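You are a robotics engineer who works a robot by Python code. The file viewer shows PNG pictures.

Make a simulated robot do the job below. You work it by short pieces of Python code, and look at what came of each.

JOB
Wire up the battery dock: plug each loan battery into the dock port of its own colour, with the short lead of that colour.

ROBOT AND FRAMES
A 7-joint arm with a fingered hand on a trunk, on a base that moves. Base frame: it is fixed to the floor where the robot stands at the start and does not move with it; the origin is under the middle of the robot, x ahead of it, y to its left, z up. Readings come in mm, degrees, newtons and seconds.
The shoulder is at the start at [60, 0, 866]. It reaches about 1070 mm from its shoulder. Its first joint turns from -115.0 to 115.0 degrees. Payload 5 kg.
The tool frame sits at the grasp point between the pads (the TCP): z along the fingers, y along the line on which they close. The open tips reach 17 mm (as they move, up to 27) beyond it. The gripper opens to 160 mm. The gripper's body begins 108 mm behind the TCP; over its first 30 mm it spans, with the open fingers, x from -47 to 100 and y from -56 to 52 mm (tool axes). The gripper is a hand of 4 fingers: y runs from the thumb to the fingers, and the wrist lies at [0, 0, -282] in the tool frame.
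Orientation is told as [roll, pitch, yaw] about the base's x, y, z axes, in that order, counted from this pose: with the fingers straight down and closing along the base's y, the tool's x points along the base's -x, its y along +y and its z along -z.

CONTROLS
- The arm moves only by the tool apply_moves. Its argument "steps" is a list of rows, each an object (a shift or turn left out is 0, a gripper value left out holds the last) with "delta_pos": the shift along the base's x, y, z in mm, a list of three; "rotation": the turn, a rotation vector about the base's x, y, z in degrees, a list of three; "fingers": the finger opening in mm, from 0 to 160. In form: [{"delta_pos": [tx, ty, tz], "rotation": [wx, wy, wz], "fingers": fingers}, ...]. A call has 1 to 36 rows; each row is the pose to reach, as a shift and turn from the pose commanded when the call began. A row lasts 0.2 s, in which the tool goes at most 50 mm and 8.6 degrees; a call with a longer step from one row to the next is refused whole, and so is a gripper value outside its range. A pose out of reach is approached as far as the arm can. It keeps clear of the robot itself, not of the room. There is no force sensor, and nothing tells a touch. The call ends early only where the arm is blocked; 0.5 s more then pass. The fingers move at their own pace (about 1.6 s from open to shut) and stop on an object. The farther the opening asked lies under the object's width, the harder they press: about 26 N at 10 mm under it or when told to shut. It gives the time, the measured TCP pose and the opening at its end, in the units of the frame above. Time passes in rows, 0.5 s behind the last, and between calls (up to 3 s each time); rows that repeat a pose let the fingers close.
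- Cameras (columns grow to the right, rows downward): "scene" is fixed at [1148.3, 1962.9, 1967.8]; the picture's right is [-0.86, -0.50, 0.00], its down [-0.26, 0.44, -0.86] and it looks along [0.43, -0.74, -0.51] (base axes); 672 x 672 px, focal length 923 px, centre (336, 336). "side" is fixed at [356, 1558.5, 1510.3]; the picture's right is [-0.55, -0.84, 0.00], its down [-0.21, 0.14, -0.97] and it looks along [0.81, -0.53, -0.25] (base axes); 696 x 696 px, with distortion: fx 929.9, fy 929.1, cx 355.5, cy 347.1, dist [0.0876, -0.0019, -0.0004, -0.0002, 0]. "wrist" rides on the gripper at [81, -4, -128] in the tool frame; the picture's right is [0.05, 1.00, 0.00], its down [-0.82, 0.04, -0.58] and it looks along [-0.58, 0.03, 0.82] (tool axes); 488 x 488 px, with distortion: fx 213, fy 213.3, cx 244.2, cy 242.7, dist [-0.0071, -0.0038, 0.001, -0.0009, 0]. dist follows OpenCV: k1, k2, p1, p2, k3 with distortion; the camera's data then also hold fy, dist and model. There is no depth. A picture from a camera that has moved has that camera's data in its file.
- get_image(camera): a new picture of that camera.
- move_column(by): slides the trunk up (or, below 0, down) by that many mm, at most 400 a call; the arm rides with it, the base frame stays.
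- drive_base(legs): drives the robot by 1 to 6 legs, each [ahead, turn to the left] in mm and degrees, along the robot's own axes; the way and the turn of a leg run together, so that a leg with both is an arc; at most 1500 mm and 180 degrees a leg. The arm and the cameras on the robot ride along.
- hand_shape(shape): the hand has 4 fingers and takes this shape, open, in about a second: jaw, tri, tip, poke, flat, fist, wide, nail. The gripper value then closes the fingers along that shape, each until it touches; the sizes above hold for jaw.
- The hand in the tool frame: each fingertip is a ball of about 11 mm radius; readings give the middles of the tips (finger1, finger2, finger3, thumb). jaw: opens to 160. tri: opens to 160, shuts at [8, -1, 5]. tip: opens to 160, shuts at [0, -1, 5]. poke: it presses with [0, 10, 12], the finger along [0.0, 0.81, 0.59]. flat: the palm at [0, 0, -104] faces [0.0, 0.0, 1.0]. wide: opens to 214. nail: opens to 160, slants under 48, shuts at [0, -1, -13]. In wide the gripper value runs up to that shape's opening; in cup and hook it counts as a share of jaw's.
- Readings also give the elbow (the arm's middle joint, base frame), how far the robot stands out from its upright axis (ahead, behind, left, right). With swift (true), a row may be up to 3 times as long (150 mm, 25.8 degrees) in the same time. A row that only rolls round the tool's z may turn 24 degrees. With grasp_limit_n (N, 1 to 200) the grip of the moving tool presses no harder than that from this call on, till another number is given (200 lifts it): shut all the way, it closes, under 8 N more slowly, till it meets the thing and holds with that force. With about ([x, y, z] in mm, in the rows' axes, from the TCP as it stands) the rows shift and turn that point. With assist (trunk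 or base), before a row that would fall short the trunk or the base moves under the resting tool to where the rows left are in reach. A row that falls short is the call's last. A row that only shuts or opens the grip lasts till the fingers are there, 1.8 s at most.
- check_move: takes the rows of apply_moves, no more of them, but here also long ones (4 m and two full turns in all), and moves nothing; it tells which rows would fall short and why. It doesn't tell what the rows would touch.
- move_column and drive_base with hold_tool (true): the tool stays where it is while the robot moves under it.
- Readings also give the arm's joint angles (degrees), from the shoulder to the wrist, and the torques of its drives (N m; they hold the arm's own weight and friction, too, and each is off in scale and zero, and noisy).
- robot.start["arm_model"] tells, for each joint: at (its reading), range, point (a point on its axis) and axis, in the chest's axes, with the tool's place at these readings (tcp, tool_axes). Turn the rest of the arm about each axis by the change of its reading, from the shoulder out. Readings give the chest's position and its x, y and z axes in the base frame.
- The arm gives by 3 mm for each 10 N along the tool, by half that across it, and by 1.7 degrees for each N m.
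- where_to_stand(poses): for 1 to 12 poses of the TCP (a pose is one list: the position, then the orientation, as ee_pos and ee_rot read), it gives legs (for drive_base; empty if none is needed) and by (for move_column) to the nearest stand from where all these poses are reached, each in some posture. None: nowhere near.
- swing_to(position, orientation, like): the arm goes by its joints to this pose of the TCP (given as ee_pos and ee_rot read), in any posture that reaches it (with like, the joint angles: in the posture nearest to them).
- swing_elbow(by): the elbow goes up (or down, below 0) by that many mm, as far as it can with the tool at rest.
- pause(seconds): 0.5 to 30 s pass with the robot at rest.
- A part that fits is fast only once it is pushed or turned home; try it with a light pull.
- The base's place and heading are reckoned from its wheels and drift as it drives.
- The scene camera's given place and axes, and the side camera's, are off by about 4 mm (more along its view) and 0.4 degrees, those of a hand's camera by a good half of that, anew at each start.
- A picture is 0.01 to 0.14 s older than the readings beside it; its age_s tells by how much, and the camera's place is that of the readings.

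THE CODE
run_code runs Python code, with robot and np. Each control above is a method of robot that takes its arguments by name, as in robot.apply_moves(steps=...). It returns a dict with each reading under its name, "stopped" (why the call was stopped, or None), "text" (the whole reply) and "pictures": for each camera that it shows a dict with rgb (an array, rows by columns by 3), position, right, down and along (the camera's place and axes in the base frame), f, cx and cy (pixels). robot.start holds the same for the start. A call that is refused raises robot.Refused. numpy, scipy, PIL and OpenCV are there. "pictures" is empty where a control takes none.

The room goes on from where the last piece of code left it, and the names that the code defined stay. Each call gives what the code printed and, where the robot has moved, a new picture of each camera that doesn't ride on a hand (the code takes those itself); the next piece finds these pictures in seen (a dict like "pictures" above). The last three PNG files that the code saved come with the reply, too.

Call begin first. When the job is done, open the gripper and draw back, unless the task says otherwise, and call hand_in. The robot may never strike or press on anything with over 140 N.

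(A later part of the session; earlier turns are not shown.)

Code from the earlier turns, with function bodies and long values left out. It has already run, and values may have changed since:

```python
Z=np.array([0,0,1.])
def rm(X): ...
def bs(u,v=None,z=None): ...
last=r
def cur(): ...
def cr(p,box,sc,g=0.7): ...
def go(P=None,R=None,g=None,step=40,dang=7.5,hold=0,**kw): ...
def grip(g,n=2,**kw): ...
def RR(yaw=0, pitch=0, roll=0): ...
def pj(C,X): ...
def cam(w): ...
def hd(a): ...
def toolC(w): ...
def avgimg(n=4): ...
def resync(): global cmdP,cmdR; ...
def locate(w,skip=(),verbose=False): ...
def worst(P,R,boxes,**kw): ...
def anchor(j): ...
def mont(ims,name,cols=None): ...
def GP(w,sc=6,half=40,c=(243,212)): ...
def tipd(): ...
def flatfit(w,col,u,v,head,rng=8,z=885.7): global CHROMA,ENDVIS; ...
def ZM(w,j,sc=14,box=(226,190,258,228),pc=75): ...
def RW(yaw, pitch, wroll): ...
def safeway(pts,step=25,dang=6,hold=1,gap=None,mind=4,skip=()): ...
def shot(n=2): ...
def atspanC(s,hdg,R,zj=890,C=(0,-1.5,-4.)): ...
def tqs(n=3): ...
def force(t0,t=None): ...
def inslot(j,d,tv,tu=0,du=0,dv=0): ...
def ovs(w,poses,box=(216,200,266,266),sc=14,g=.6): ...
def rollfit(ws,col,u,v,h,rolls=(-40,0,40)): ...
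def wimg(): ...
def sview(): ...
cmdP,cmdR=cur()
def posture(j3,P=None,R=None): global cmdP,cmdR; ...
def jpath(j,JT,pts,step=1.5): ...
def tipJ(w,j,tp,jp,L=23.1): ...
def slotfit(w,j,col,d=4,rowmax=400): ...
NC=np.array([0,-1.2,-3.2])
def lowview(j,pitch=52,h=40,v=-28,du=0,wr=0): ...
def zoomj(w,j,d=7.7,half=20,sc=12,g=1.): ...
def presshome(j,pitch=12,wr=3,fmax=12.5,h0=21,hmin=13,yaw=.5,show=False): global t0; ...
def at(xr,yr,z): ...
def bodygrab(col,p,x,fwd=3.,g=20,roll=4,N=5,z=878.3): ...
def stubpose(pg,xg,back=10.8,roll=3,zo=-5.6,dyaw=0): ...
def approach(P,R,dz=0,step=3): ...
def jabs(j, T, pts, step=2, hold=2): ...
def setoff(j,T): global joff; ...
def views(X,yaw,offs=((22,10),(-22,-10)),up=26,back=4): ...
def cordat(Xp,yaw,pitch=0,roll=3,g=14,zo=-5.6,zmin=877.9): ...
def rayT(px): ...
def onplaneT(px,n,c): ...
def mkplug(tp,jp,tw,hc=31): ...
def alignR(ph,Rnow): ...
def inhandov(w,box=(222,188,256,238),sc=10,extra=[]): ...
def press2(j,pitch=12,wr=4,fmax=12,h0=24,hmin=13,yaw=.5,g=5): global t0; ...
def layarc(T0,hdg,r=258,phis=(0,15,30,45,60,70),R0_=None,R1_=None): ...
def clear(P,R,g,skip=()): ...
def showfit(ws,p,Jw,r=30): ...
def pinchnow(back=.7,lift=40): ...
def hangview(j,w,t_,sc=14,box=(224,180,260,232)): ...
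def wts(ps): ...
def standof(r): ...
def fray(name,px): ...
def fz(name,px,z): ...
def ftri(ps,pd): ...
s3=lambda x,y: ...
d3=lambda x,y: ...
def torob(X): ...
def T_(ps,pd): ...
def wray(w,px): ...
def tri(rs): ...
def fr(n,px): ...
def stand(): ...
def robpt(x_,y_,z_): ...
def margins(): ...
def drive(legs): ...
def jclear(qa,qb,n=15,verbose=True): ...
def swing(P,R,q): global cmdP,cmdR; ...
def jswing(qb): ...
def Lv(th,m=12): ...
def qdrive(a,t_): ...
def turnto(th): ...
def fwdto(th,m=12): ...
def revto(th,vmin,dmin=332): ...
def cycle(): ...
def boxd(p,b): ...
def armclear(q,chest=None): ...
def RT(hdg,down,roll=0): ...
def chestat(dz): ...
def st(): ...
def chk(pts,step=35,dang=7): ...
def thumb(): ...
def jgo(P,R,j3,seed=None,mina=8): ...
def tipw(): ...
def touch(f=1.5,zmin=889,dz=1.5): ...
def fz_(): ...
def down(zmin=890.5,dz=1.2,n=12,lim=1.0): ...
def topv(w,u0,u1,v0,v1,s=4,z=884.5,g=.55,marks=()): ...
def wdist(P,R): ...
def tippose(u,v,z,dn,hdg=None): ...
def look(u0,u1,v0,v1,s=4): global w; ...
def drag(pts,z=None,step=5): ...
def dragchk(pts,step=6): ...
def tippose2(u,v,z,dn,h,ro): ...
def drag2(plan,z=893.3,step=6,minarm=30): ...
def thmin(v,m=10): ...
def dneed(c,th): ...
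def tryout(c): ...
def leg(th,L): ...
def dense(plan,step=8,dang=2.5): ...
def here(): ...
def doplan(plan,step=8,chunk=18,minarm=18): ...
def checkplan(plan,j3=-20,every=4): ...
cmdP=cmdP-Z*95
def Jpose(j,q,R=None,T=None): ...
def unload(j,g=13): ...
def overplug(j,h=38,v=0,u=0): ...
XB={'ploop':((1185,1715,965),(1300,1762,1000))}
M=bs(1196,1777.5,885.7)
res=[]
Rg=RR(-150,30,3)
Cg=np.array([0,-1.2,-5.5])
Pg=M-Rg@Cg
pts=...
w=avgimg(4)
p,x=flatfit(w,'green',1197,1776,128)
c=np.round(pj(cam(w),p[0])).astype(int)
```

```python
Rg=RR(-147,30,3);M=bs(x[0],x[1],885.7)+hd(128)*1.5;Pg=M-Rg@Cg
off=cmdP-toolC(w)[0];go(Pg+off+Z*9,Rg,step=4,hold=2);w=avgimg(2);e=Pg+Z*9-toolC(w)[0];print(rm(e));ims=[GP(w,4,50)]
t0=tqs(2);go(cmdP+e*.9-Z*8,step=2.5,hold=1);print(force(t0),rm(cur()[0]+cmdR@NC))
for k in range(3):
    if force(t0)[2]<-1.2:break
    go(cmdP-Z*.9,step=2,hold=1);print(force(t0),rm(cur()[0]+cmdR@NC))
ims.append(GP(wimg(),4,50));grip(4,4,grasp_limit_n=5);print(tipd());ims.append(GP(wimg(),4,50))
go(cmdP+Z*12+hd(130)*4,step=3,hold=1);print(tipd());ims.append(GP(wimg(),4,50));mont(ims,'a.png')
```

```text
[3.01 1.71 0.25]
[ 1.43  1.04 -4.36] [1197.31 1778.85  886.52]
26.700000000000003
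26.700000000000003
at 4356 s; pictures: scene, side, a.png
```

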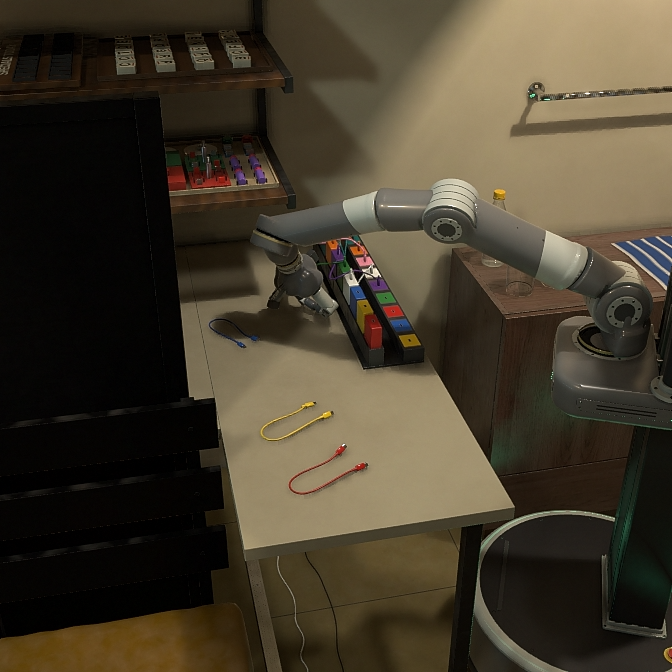

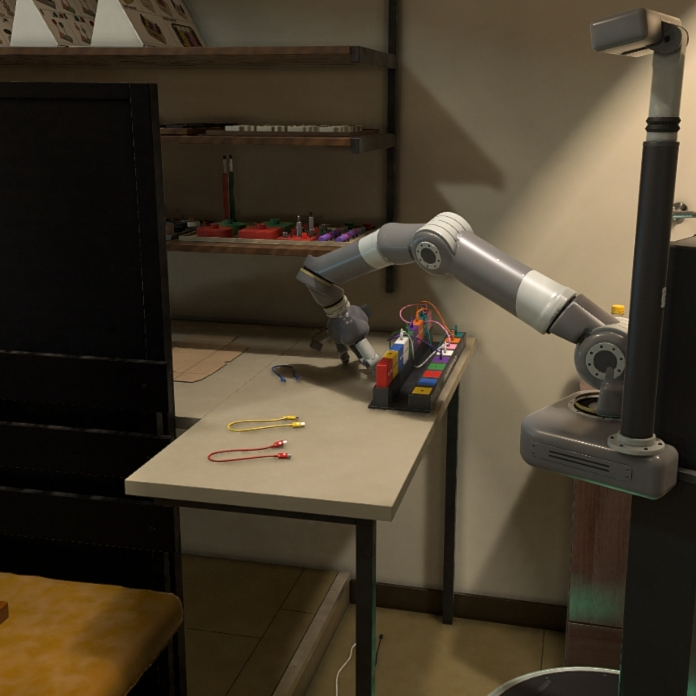

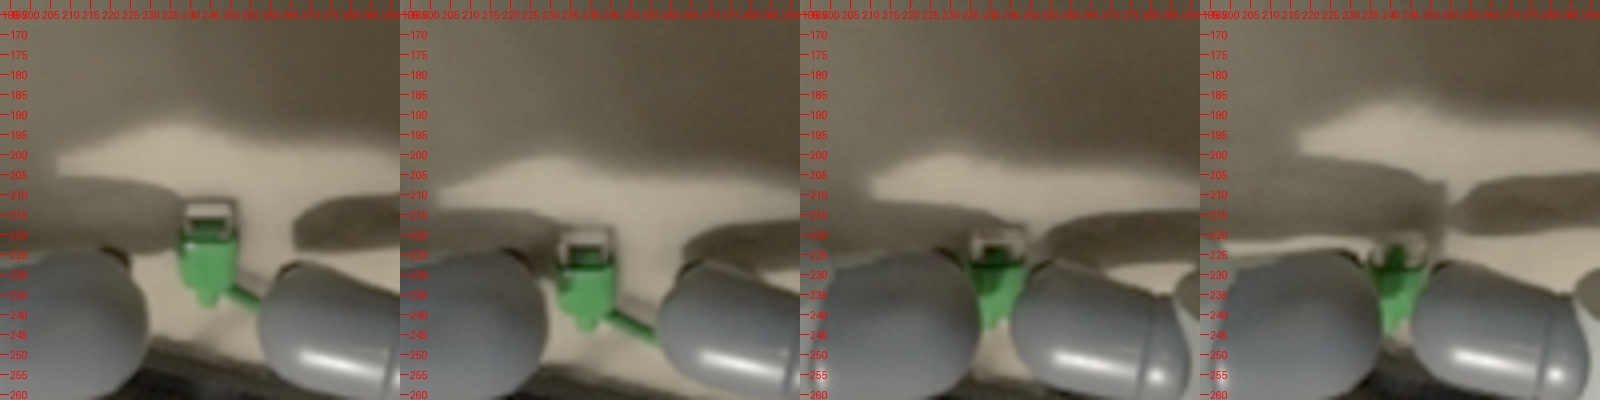

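```python
An=anchor(13);Cc=(-7,-1.2,-9.5)
Rl=RR(-122,22,5);Pl=atspanC(243,150,Rl,zj=895,C=Cc);print(rm(Pl))
pts=[(bs(1150,1810,900),RR(-142,28,4)),(bs(1090,1822,898),RR(-130,24,5)),(Pl,Rl)]
t0=tqs(2);safeway(pts,step=8,dang=4,hold=2,skip=(13,));print(tipd(),force(t0))
w=avgimg(2);i0=cr(w['rgb'],(100,140,390,400),3,.6)
Q=cmdP.copy();Q[2]=881.5;go(Q,step=3,hold=1);print(rm(cur()[0]))
grip(8,3,grasp_limit_n=200);grip(18,3);go(cmdP+Z*30,RR(-122,8,4),step=6,hold=3)
w=avgimg(3);mont([i0,topv(w,980,1160,1740,1900,s=5,g=.7)],'a.png')
```

```text
[1043.7  1821.46  883.7 ]
min dock ('holder', 28.8, [0, -61, -47]) [1190.15 1786.15  893.14] furn ('bracket', 56.4, [0, 0, -235]) [1190.15 1786.15  893.14]
26.700000000000003 [-0.43  1.05 -4.13]
[1043.18 1821.79  883.5 ]
at 4367 s; pictures: scene, side, a.png
```

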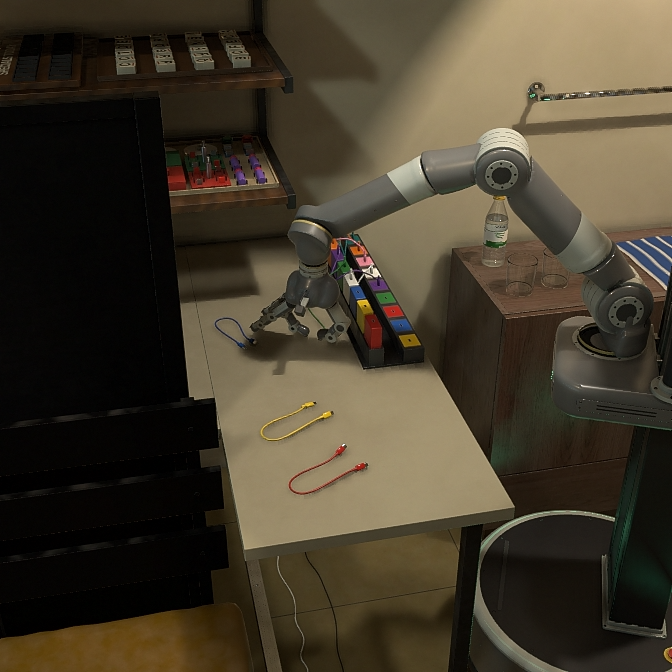

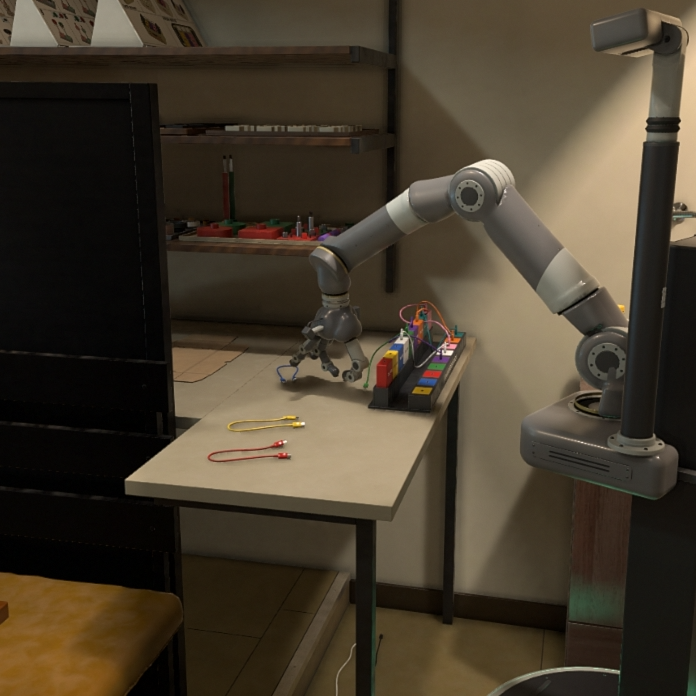

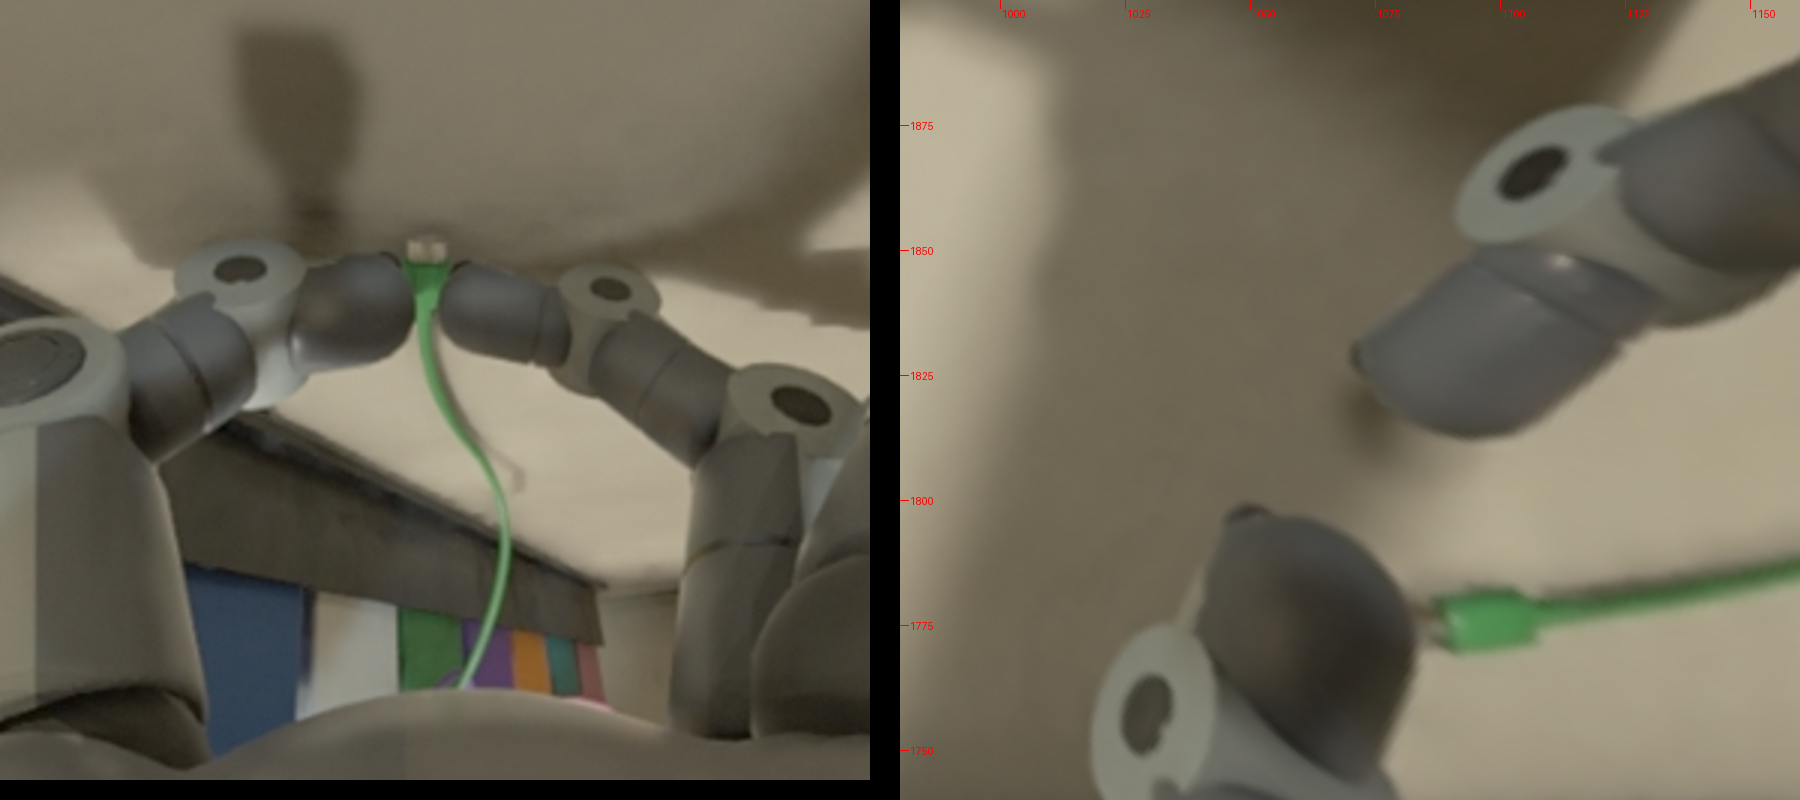

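```python
p,x=flatfit(w,'green',1097,1776,186);M=bs(x[0],x[1],885.7);res=[]
for yaw in (-140,-130,-120,-110,-100):
  for pitch in (0,10,20,30,38):
    for roll in (-12,-6,0):
        R=RR(yaw,pitch,roll);P=M-R@Cg;a,b=clear(P,R,18);idle=min((P+R@np.array([sx,124,-14.]))[2] for sx in (-30,30))-11-882.5
        if idle>-3: res.append((round(min(a[1],b[1]),1),yaw,pitch,roll,a[:2],b[:2],round(idle)))
res.sort(key=lambda t:-t[0])
for r_ in res[:25]: print(r_)
for v_ in (1800,1810,1820):
  for roll in (3,9):
    R=RR(-105,0,roll);print(v_,roll,clear(bs(1138,v_,879),R,14))
```

```text
coarse 0.99 [1096.27 1776.68  885.7 ] 186.0
flat [1095.22 1776.82  187.87] 34.7
(-2.0, -140, 0, 0, ('holder', -2.0), ('bracket', 72.9), 1)
(-7.7, -130, 0, 0, ('holder', -7.7), ('bracket', 73.0), 1)
(-13.0, -120, 0, 0, ('bats', -13.0), ('bracket', 73.1), 1)
(-17.5, -110, 0, 0, ('bats', -17.5), ('bracket', 73.3), 1)
(-20.2, -100, 0, 0, ('bats', -20.2), ('bracket', 73.5), 1)
1800 3 (('holder', -2.8, [0, -62, -47]), ('bracket', 33.8, [0, 0, -262]))
1800 9 (('holder', -6.9, [0, -62, -47]), ('bracket', 52.2, [0, 0, -262]))
1810 3 (('holder', 7.2, [0, -62, -47]), ('bracket', 30.7, [0, 0, -262]))
1810 9 (('holder', 3.1, [0, -62, -47]), ('bracket', 47.1, [0, 0, -262]))
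1820 3 (('holder', 17.2, [0, -62, -47]), ('bracket', 28.6, [0, 0, -262]))
1820 9 (('holder', 13.1, [0, -62, -47]), ('bracket', 42.8, [0, 0, -262]))
at 4367 s; pictures: none, as the robot has not moved
```

```python
Rp=RR(-165,15,6);Pa=bs(1104,1760,883.6)-Rp@NC;Pb=bs(1128,1822,883.6)-Rp@NC
print(clear(Pa,Rp,4),clear(Pb,Rp,4),worst(Pa,Rp,XB,gap=4,shape='nail'))
grip(4,3)
safeway([(cmdP+Z*15,cmdR),(bs(1085,1800,925),RR(-155,12,6)),(Pa+Z*22,Rp)],step=10,dang=5,hold=2)
w=avgimg(2);i0=cr(w['rgb'],(140,120,350,330),4,.6);e=Pa+Z*22-toolC(w)[0];print(rm(e));off=cmdP+e*.8-(Pa+Z*22)
t0=tqs(2);safeway([(Pa+off,Rp)],step=4,hold=1);print(force(t0),rm(cur()[0]+cmdR@NC))
safeway([(Pb+off,Rp)],step=3,hold=2);print(force(t0),rm(cur()[0]+cmdR@NC))
go(cmdP-hd(80)*6,step=3,hold=0);go(cmdP+Z*40,step=8,hold=3)
w=avgimg(3);mont([i0,topv(w,1040,1220,1750,1910,s=5,g=.7)],'a.png')
```

```text
(('holder', 11.7, [0, -61, -47]), ('bracket', 99.6, [0, 0, -235])) (('bats', 70.7, [-20, -26, -125]), ('bracket', 76.5, [0, 0, -235])) ('ploop', 8.4, [-30, 70, -58])
min dock ('holder', 12.8, [0, -34, -13]) [1105.68 1759.63  902.65] furn ('bracket', 96.4, [0, 0, -235]) [1105.68 1759.63  902.65]
[-0.06  1.44 -1.98]
min dock ('bats', 12.5, [-20, -26, -125]) [1105.63 1760.79  879.06] furn ('bracket', 96.7, [0, 0, -235]) [1105.67 1759.82  898.72]
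[ 0.68  0.11 -3.53] [1104.65 1760.96  883.66]
min dock ('bats', 15.0, [-20, -26, -125]) [1106.67 1763.48  879.06] furn ('bracket', 77.1, [0, 0, -235]) [1129.63 1822.79  879.06]
[ 0.2   2.06 -0.73] [1127.85 1822.35  884.76]
at 4382 s; pictures: scene, side, a.png
```

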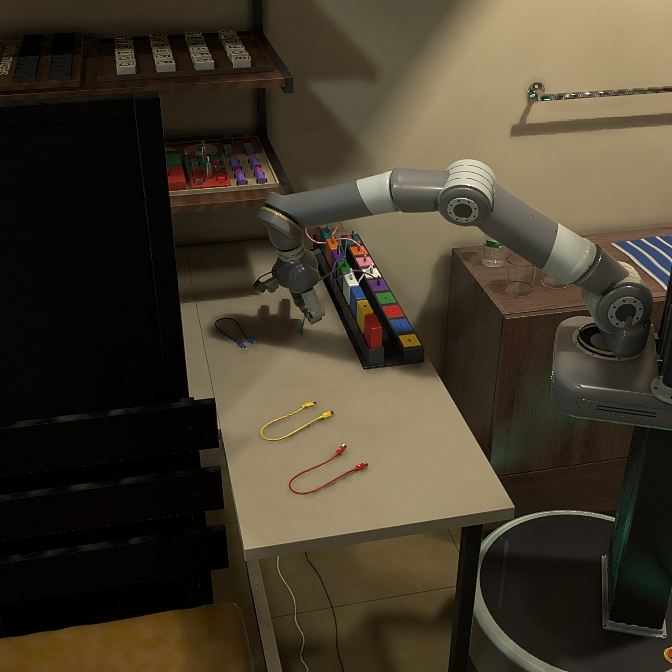

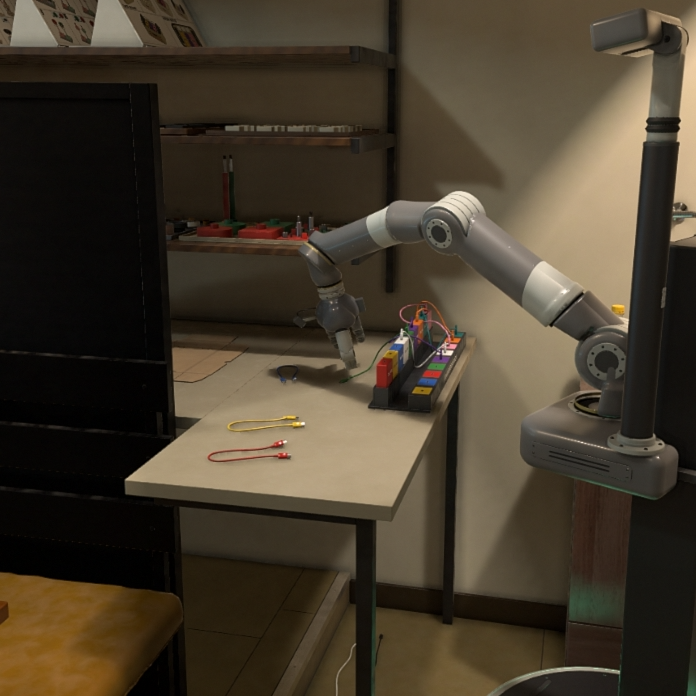

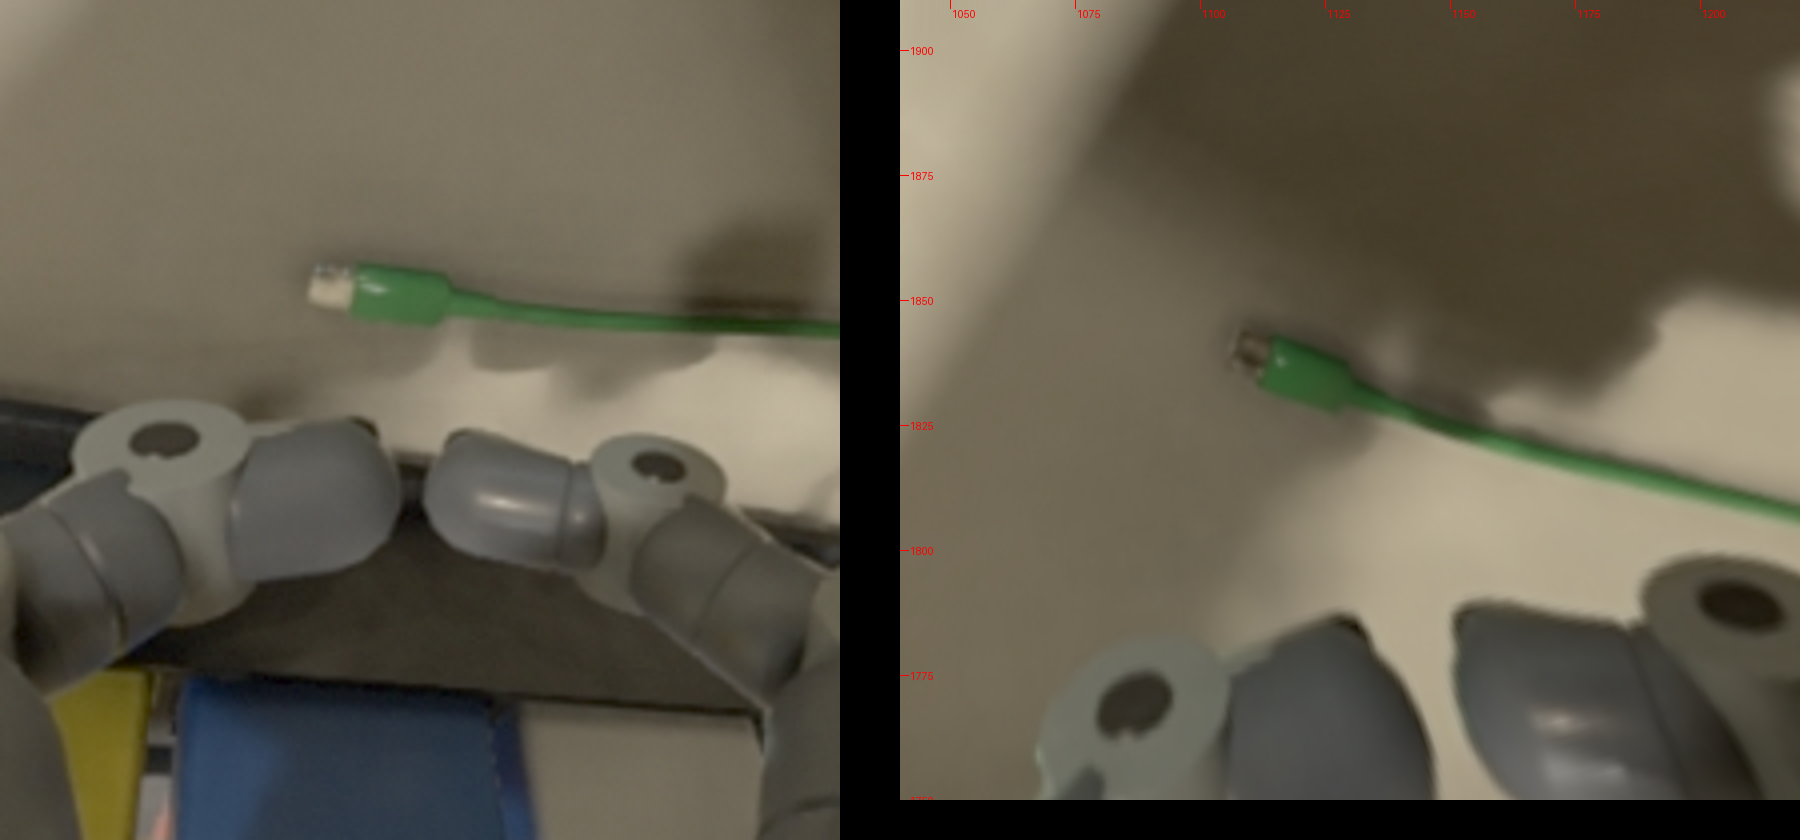

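```python
safeway([(cmdP+Z*10,cmdR),(bs(1130,1835,930),RR(-130,5,7))],step=10,dang=6,hold=0);grip(14,3)
ws=views(bs(1140,1829,884.4),-108,offs=((0,12),(0,1)))
p,x=rollfit(ws,'green',1121,1835,162,rolls=(-15,0,15));Jw=p[0]-15.4*p[1][:,0];print(rm(Jw));showfit(ws,p,Jw)
```

```text
min dock ('bats', 49.4, [0, -61, -47]) [1130. 1835.  930.] furn ('bracket', 66.0, [0, 0, -235]) [1130. 1835.  930.]
min dock ('bats', 24.4, [0, -61, -47]) [1143.8  1827.76  910.4 ] furn ('bracket', 41.2, [0, 0, -235]) [1143.8  1827.76  910.4 ]
min dock ('bats', 26.6, [0, -61, -47]) [1143.8  1827.76  910.4 ] furn ('bracket', 19.5, [0, 0, -235]) [1143.8  1827.76  910.4 ]
fit [1121.59 1834.79  885.47  159.57    0.     -7.45] 97.5
fit [1121.6  1834.8   885.51  159.61   -0.     -2.63] 95.5
fit [1121.58 1834.81  885.47  159.61   -0.      3.63] 91.7
[1128.81 1832.1   885.47]
at 4389 s; pictures: scene, side, a.png
```

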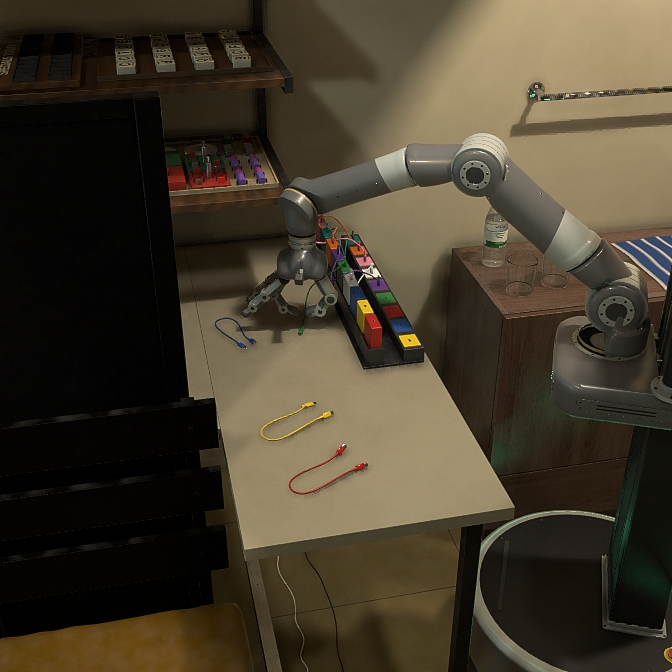

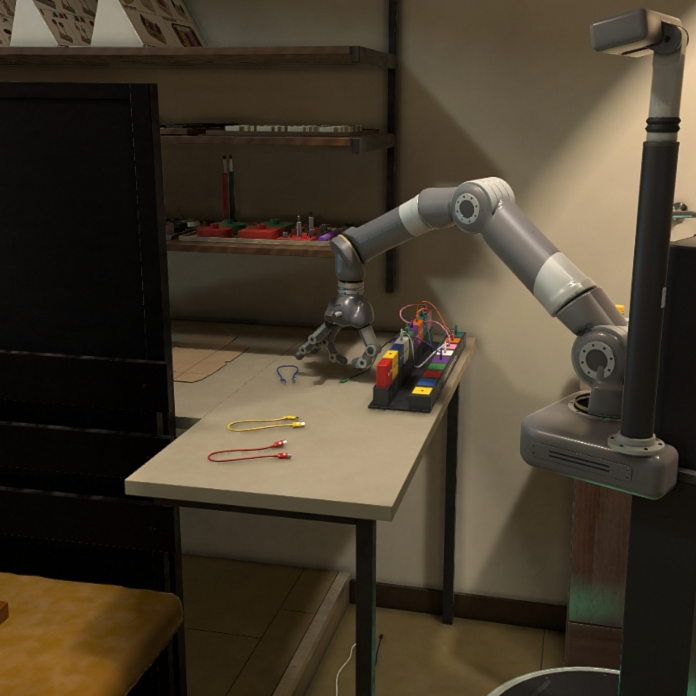

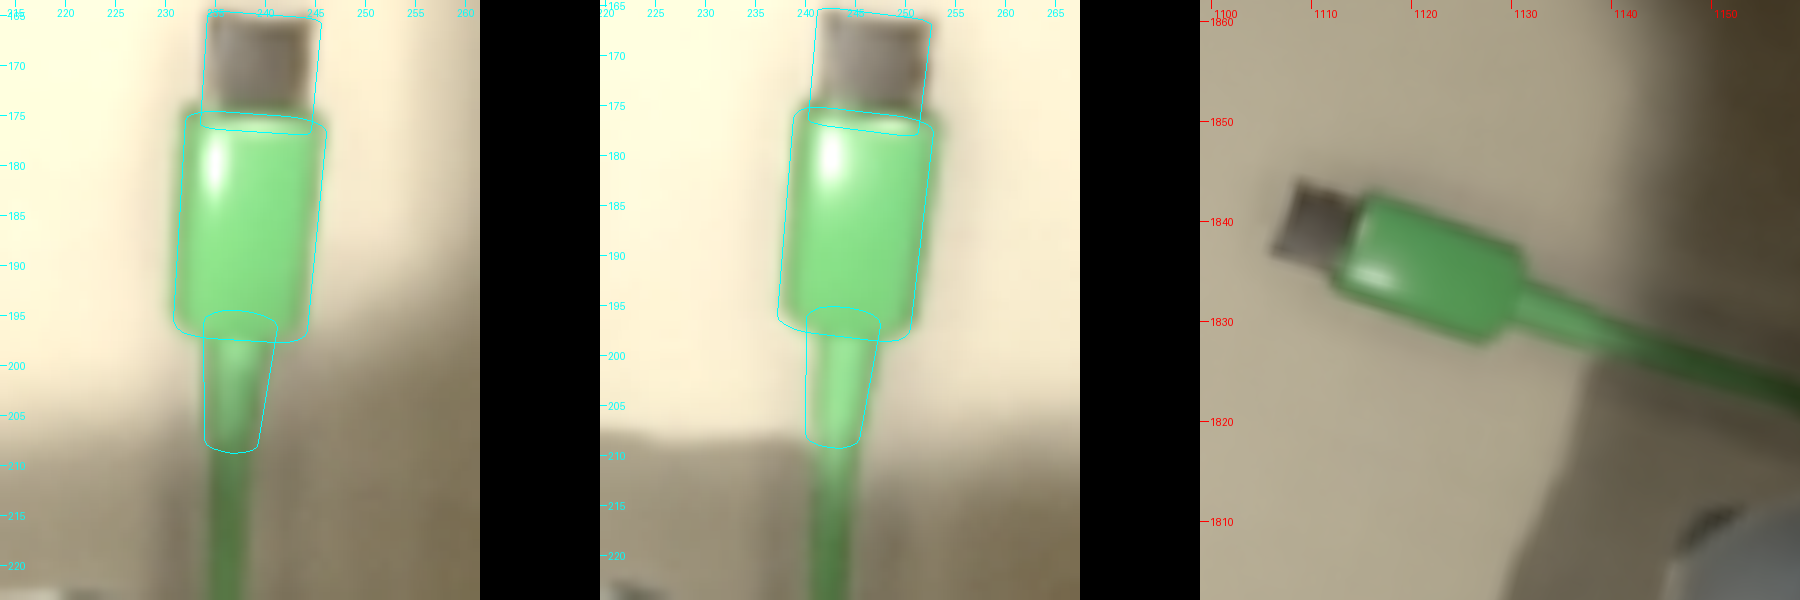

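```python
Xp=Jw-hd(161)*13.6;Xp[2]=884.6
w=cordat(Xp,-109,roll=6)
Pm,Rm=toolC(w);Jt=Rm.T@(Jw-Pm);pinchnow(float(np.clip(13.5-Jt[0],-2,2.5)))
```

```text
min dock ('holder', 27.3, [0, -61, -47]) [1142.11 1829.08  892.94] furn ('bracket', 22.3, [0, 0, -235]) [1143.24 1828.2   904.58]
min dock ('holder', 25.8, [0, -61, -47]) [1142.11 1829.08  881.94] furn ('bracket', 30.4, [0, 0, -262]) [1142.11 1829.08  890.19]
[1142.55 1828.12  880.31] pinch pt [ 0.7  -0.25 -4.33] J [14.3  -0.13 -5.18]
shut 19.0
19.799999999999997
at 4398 s; pictures: scene, side, a.png
```

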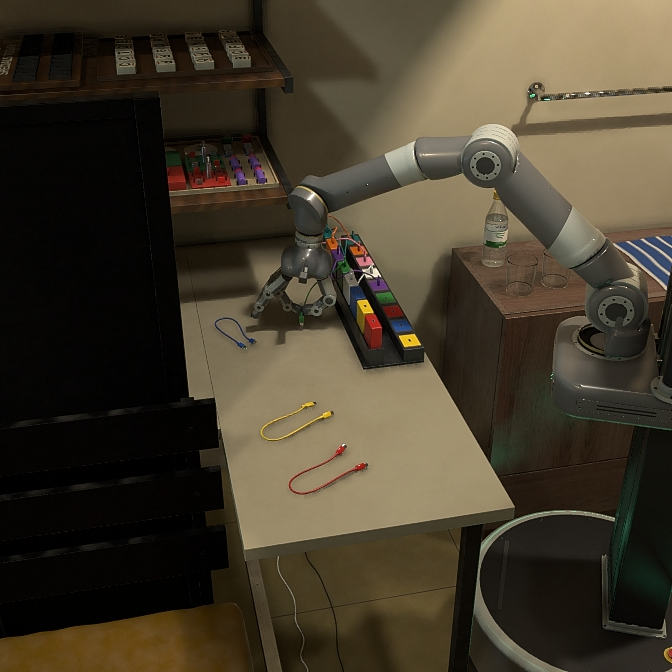

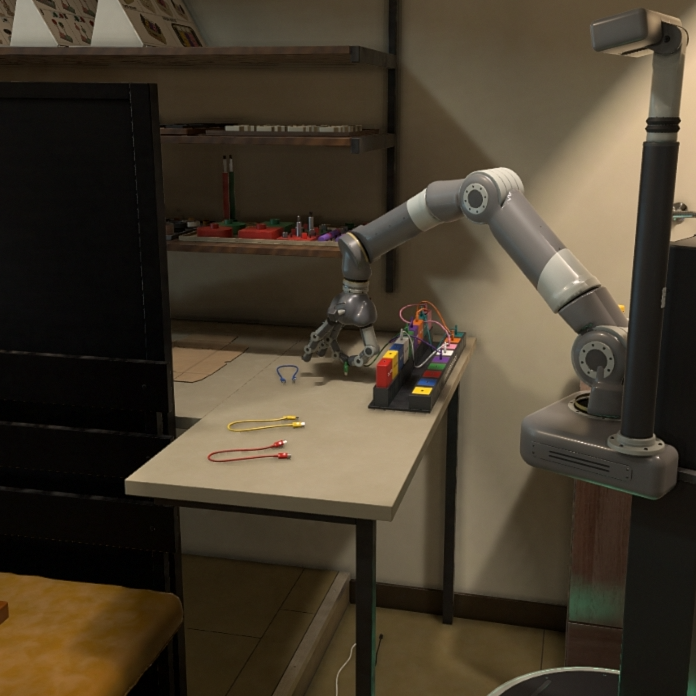

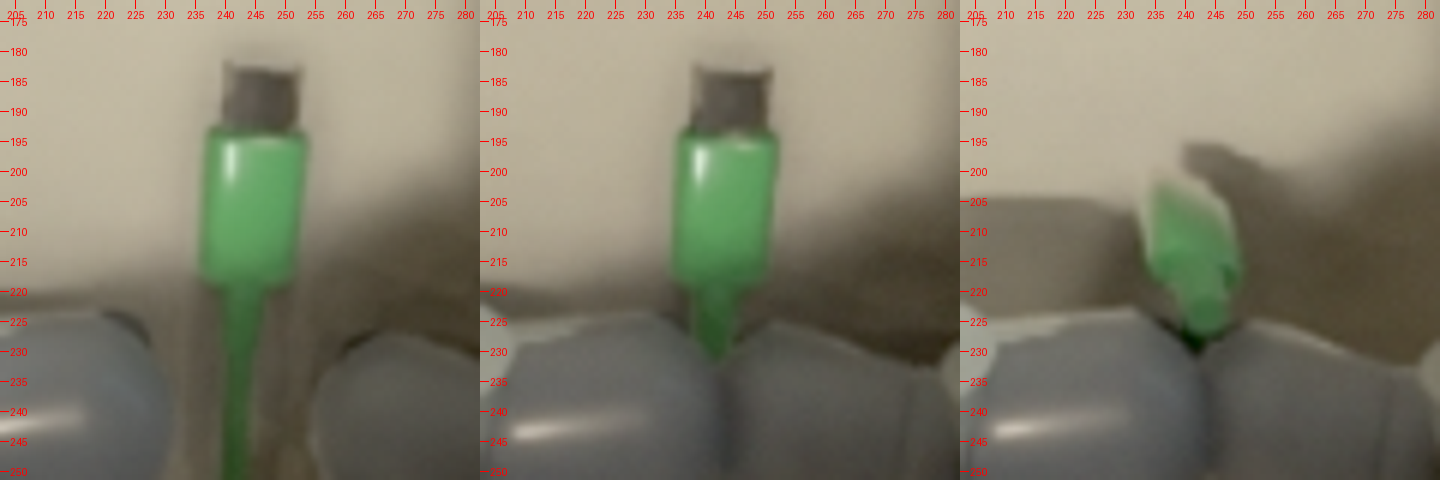

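```python
JT=np.array([14.2,-.6,-4.1]);Rpt=RW(.5,22,10)
pts=[(bs(1120,1815,985),RR(-100,3,6)),(bs(1105,1780,1040),RR(-85,8,6)),(bs(1105,1715,1052),RR(-55,12,8)),(bs(1135,1655,1040),RR(-18,18,9)),Jpose(3,(0,-4,75),Rpt,JT)]
print([round(np.linalg.norm(P-An)) for P,R in pts]);chk(pts)
safeway(pts,step=10,dang=5,hold=3);st()
w=avgimg(3);locate(w);sd_=robot.get_image(camera='side')['pictures']['side']['rgb']
mont([cr(w['rgb'],(120,90,370,340),3.4,.8),cr(sd_,(340,270,500,420),5.5,.8)],'a.png')
```

```text
[159, 156, 143, 123, 99]
20 True 
min dock ('bats', 23.4, [0, -61, -47]) [1130.97 1822.12  951.45] furn ('bracket', 33.2, [0, 0, -235]) [1139.2  1827.47  926.29]
[  41.6   16.4   14.6  106.1    6.4   64.5 -172.5] elbow [ 941. 1306. 1428.] arm (np.float64(91.7), 'wrist', 'cords') chest 1069.5
at 4407 s; pictures: scene, side, a.png
```

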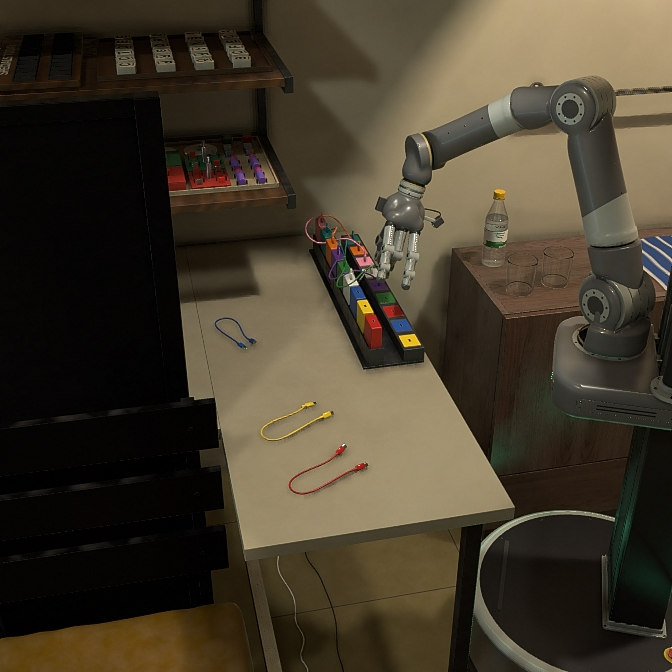

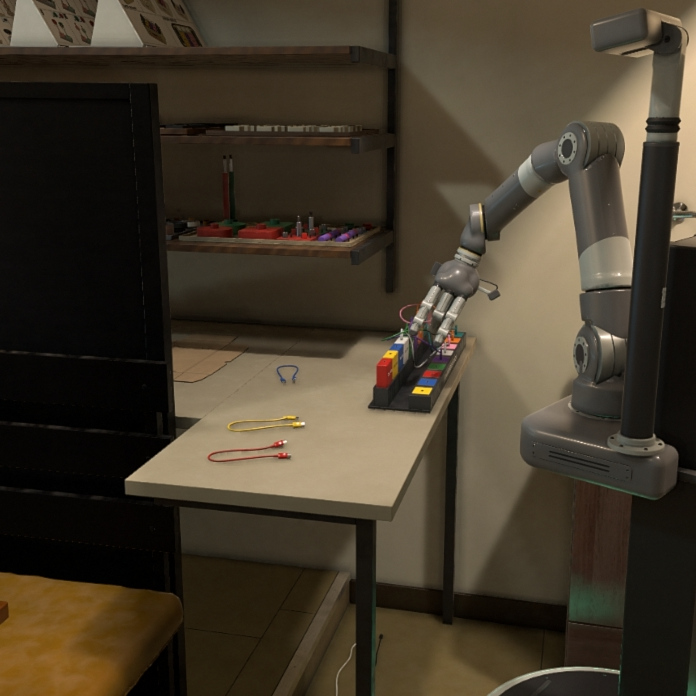

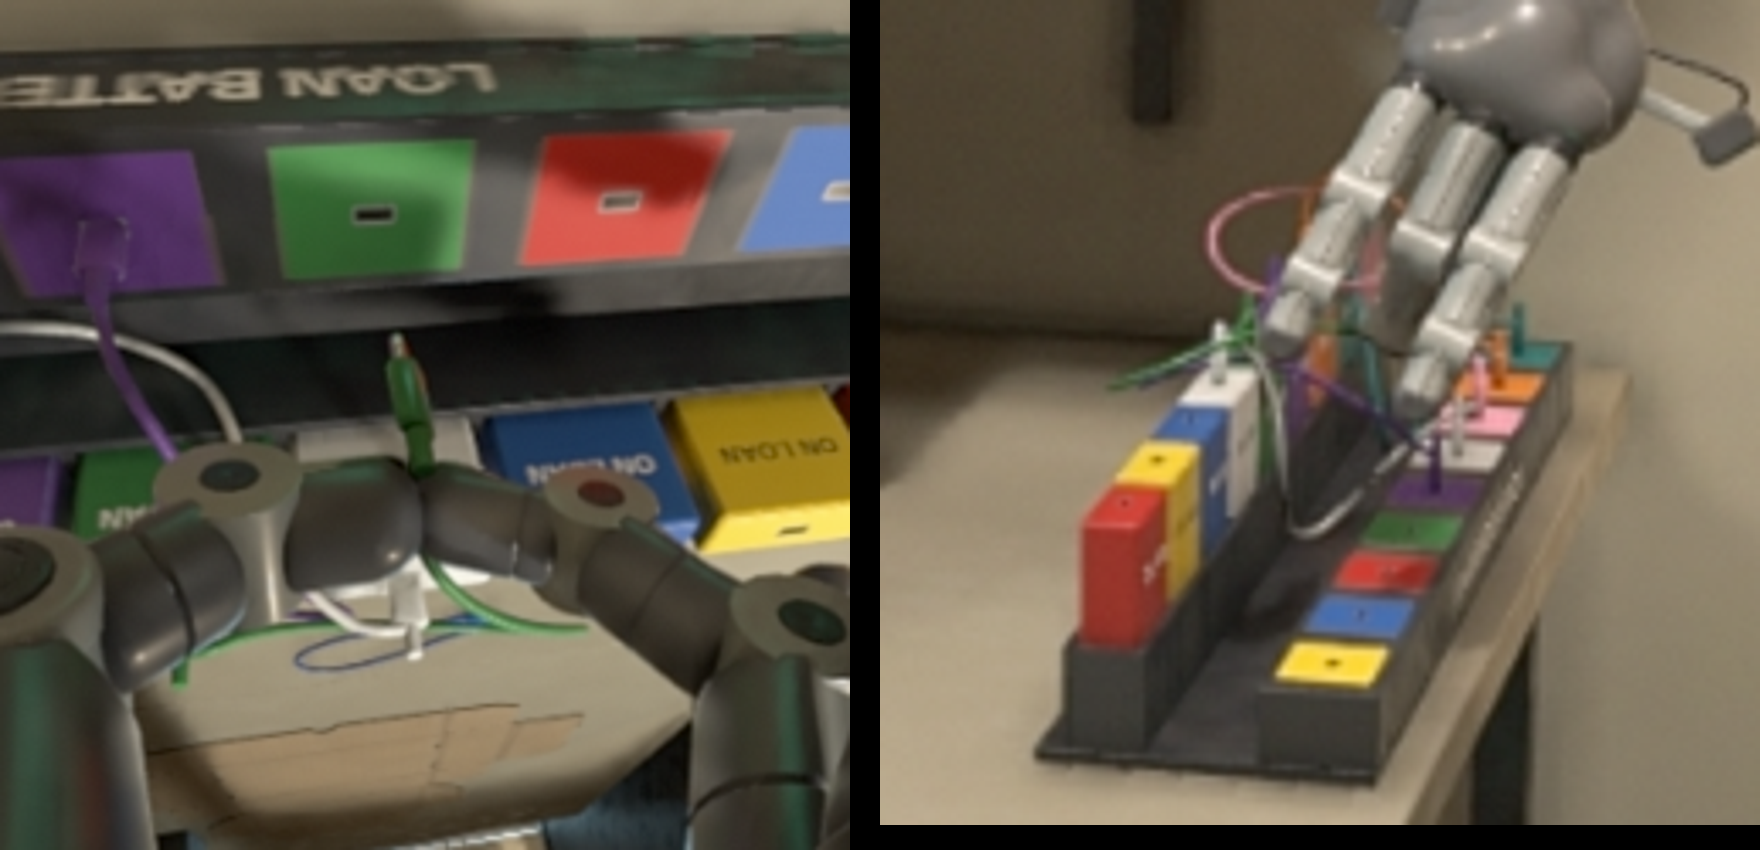

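```python
posture(48);resync()
safeway([Jpose(3,(0,-14,40),Rpt,JT)],step=6,hold=3);setoff(3,JT);st()
B5=(205,165,285,245)
w,t_=jabs(3,JT,[(0,-14,23.5)],step=3,hold=2);print(t_);ims=[cr(w['rgb'],B5,6,.6)]
w,t_=jabs(3,JT,[(0,-5,20.5)],step=1.5);print(t_);ims.append(cr(w['rgb'],B5,6,.6))
w,t_=jabs(3,JT,[(0,5,17.5)],step=1.5);print(t_);ims.append(cr(w['rgb'],B5,6,.6))
mont(ims,'a.png')
```

```text
like [  69.   22.   48.  106.   -7.   60. -159.] 0.0 elbow [ 982. 1256. 1418.]
None [67.9, 21.8, 47.1, 105.9, -7.4, 61.2, -159.9] [ 0.04 -0.76 -0.41]
min dock ('plug4', 26.6, [0, -33, -13]) [1170.91 1623.82  962.31] furn ('bracket', 175.3, [-52, 0, -137]) [1170.69 1632.64  992.32]
joff [-0.41 -0.21 -0.04] [  0.37 -13.79  39.99]
[  68.7   23.7   46.5  109.6   -5.7   55.1 -160.1] elbow [ 992. 1255. 1413.] arm (np.float64(60.9), 'wrist', 'cords') chest 1068.4
[ -0.03 -13.24  23.21]
[ 0.97 -4.74 20.55]
[-0.7   4.53 17.16]
at 4417 s; pictures: scene, side, a.png
```

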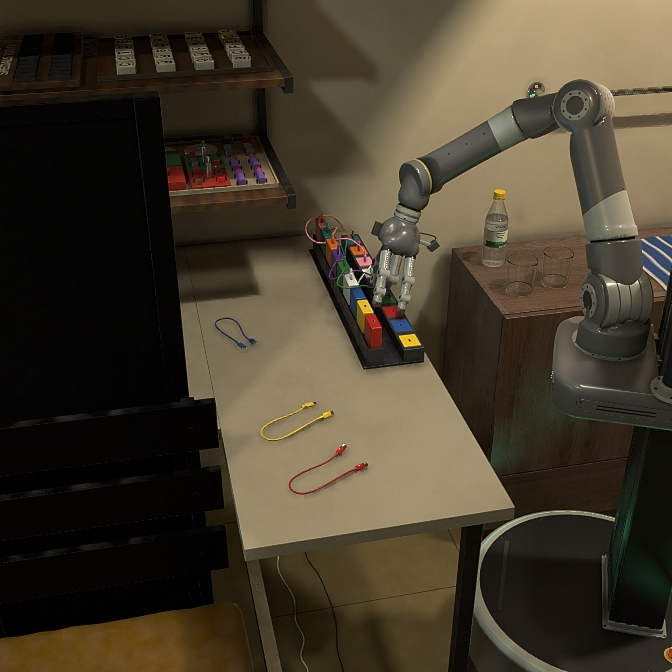

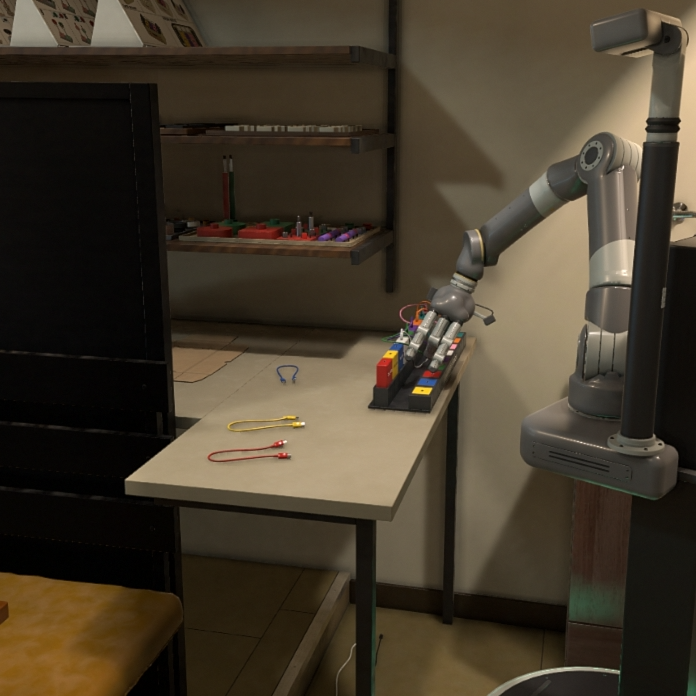

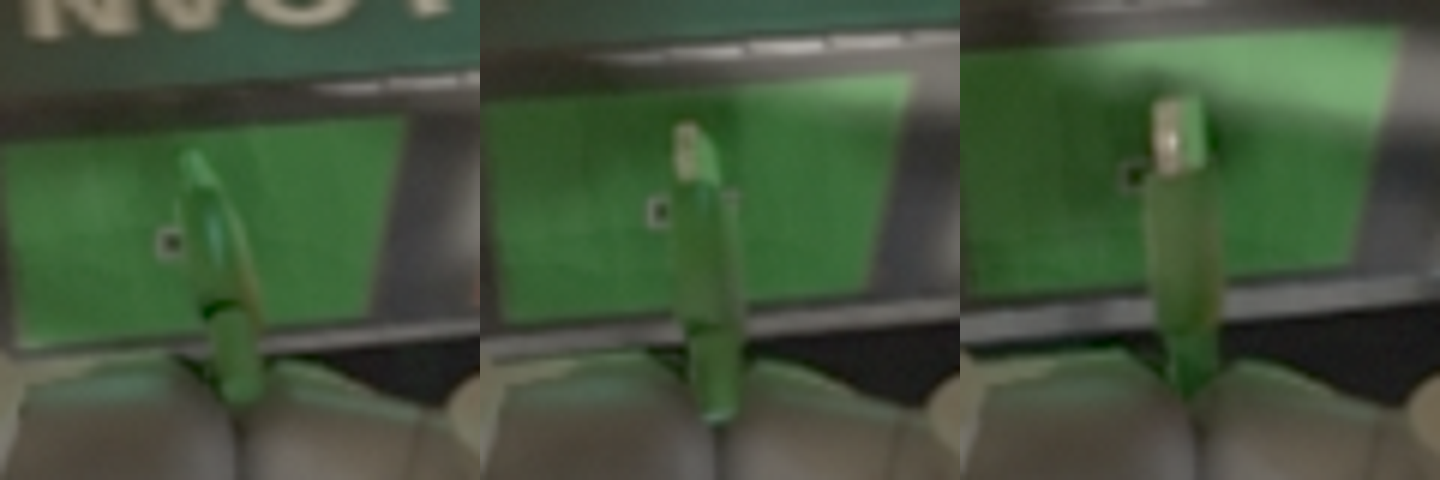

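```python
for h_ in (17,14,11): print(h_,clear(*Jpose(3,(0,9,h_),Rpt,JT),0,skip=(3,))[0])
ims=[]
for q_ in ((0,9,15),(0,13,13.5)):
    w,t_=jabs(3,JT,[q_],step=1.2);print(t_);ims.append(cr(w['rgb'],B5,6,.6))
mont(ims,'a.png')
```

```text
17 ('bats', 8.7, [-30, 100, 4])
14 ('bar', 6.9, [30, 100, 4])
11 ('bar', 3.9, [30, 100, 4])
[ 0.42  9.04 15.12]
[ 0.57 12.58 13.69]
at 4420 s; pictures: scene, side, a.png
```

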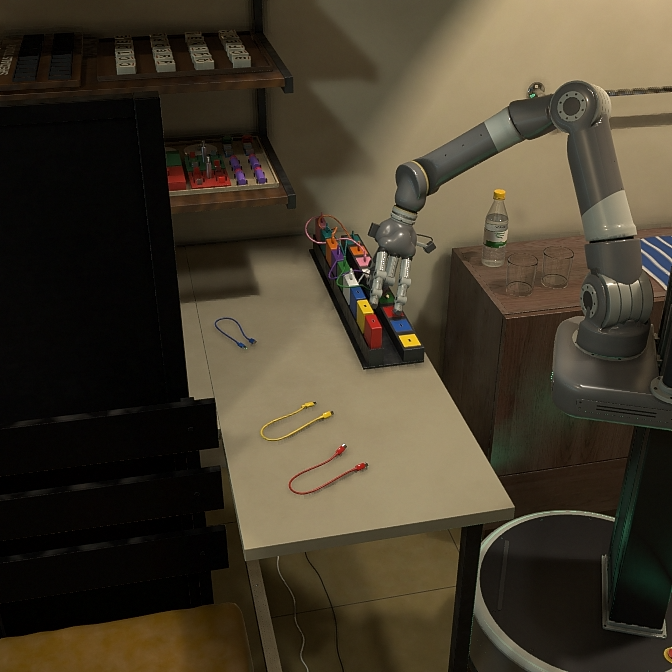

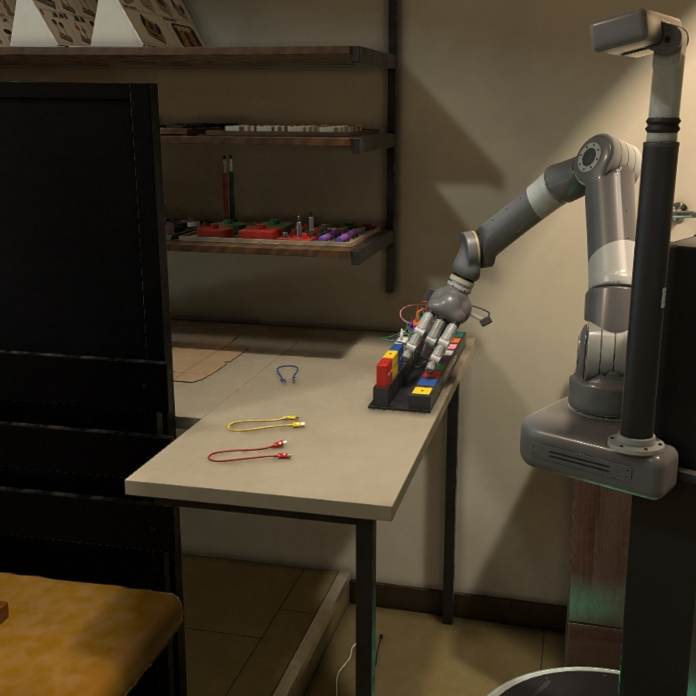

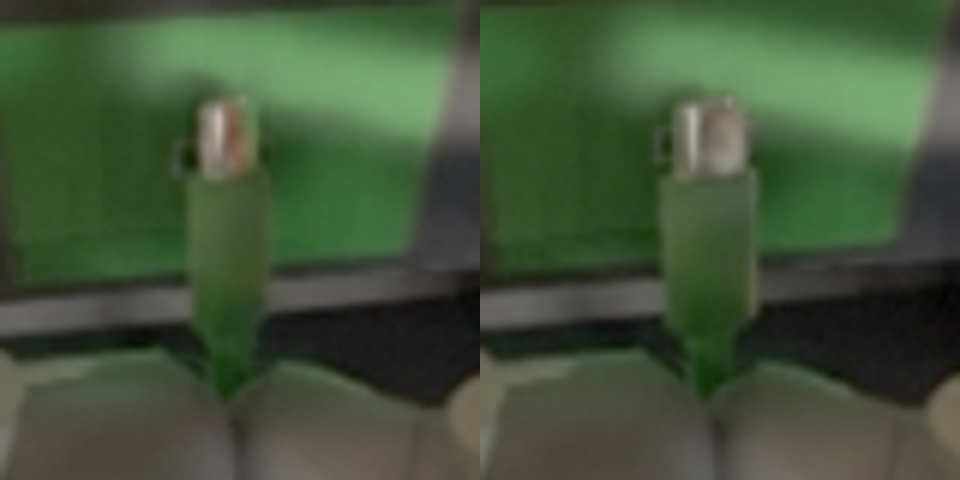

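```python
w,t_=jabs(3,JT,[(0,13.3,13.2)],step=1,hold=4);ims=[cr(w['rgb'],B5,6,.6)]
w,t_=jabs(3,JT,[(0,9,17.5),(0,4,21.5),(0,0,24.5),(0,-1,26)],step=1,hold=5);print(t_);w=shot(4);ims+=[ZM(w,3,12,(224,180,260,232),pc=70),ovs(w,[inslot(3,23.1-t_[2],0,0,du=0,dv=t_[1])],box=(224,180,260,232),sc=12,g=.6)]
mont(ims,'a.png')
```

```text
[-0.44 -0.55 25.91]
at 4427 s; pictures: scene, side, a.png
```

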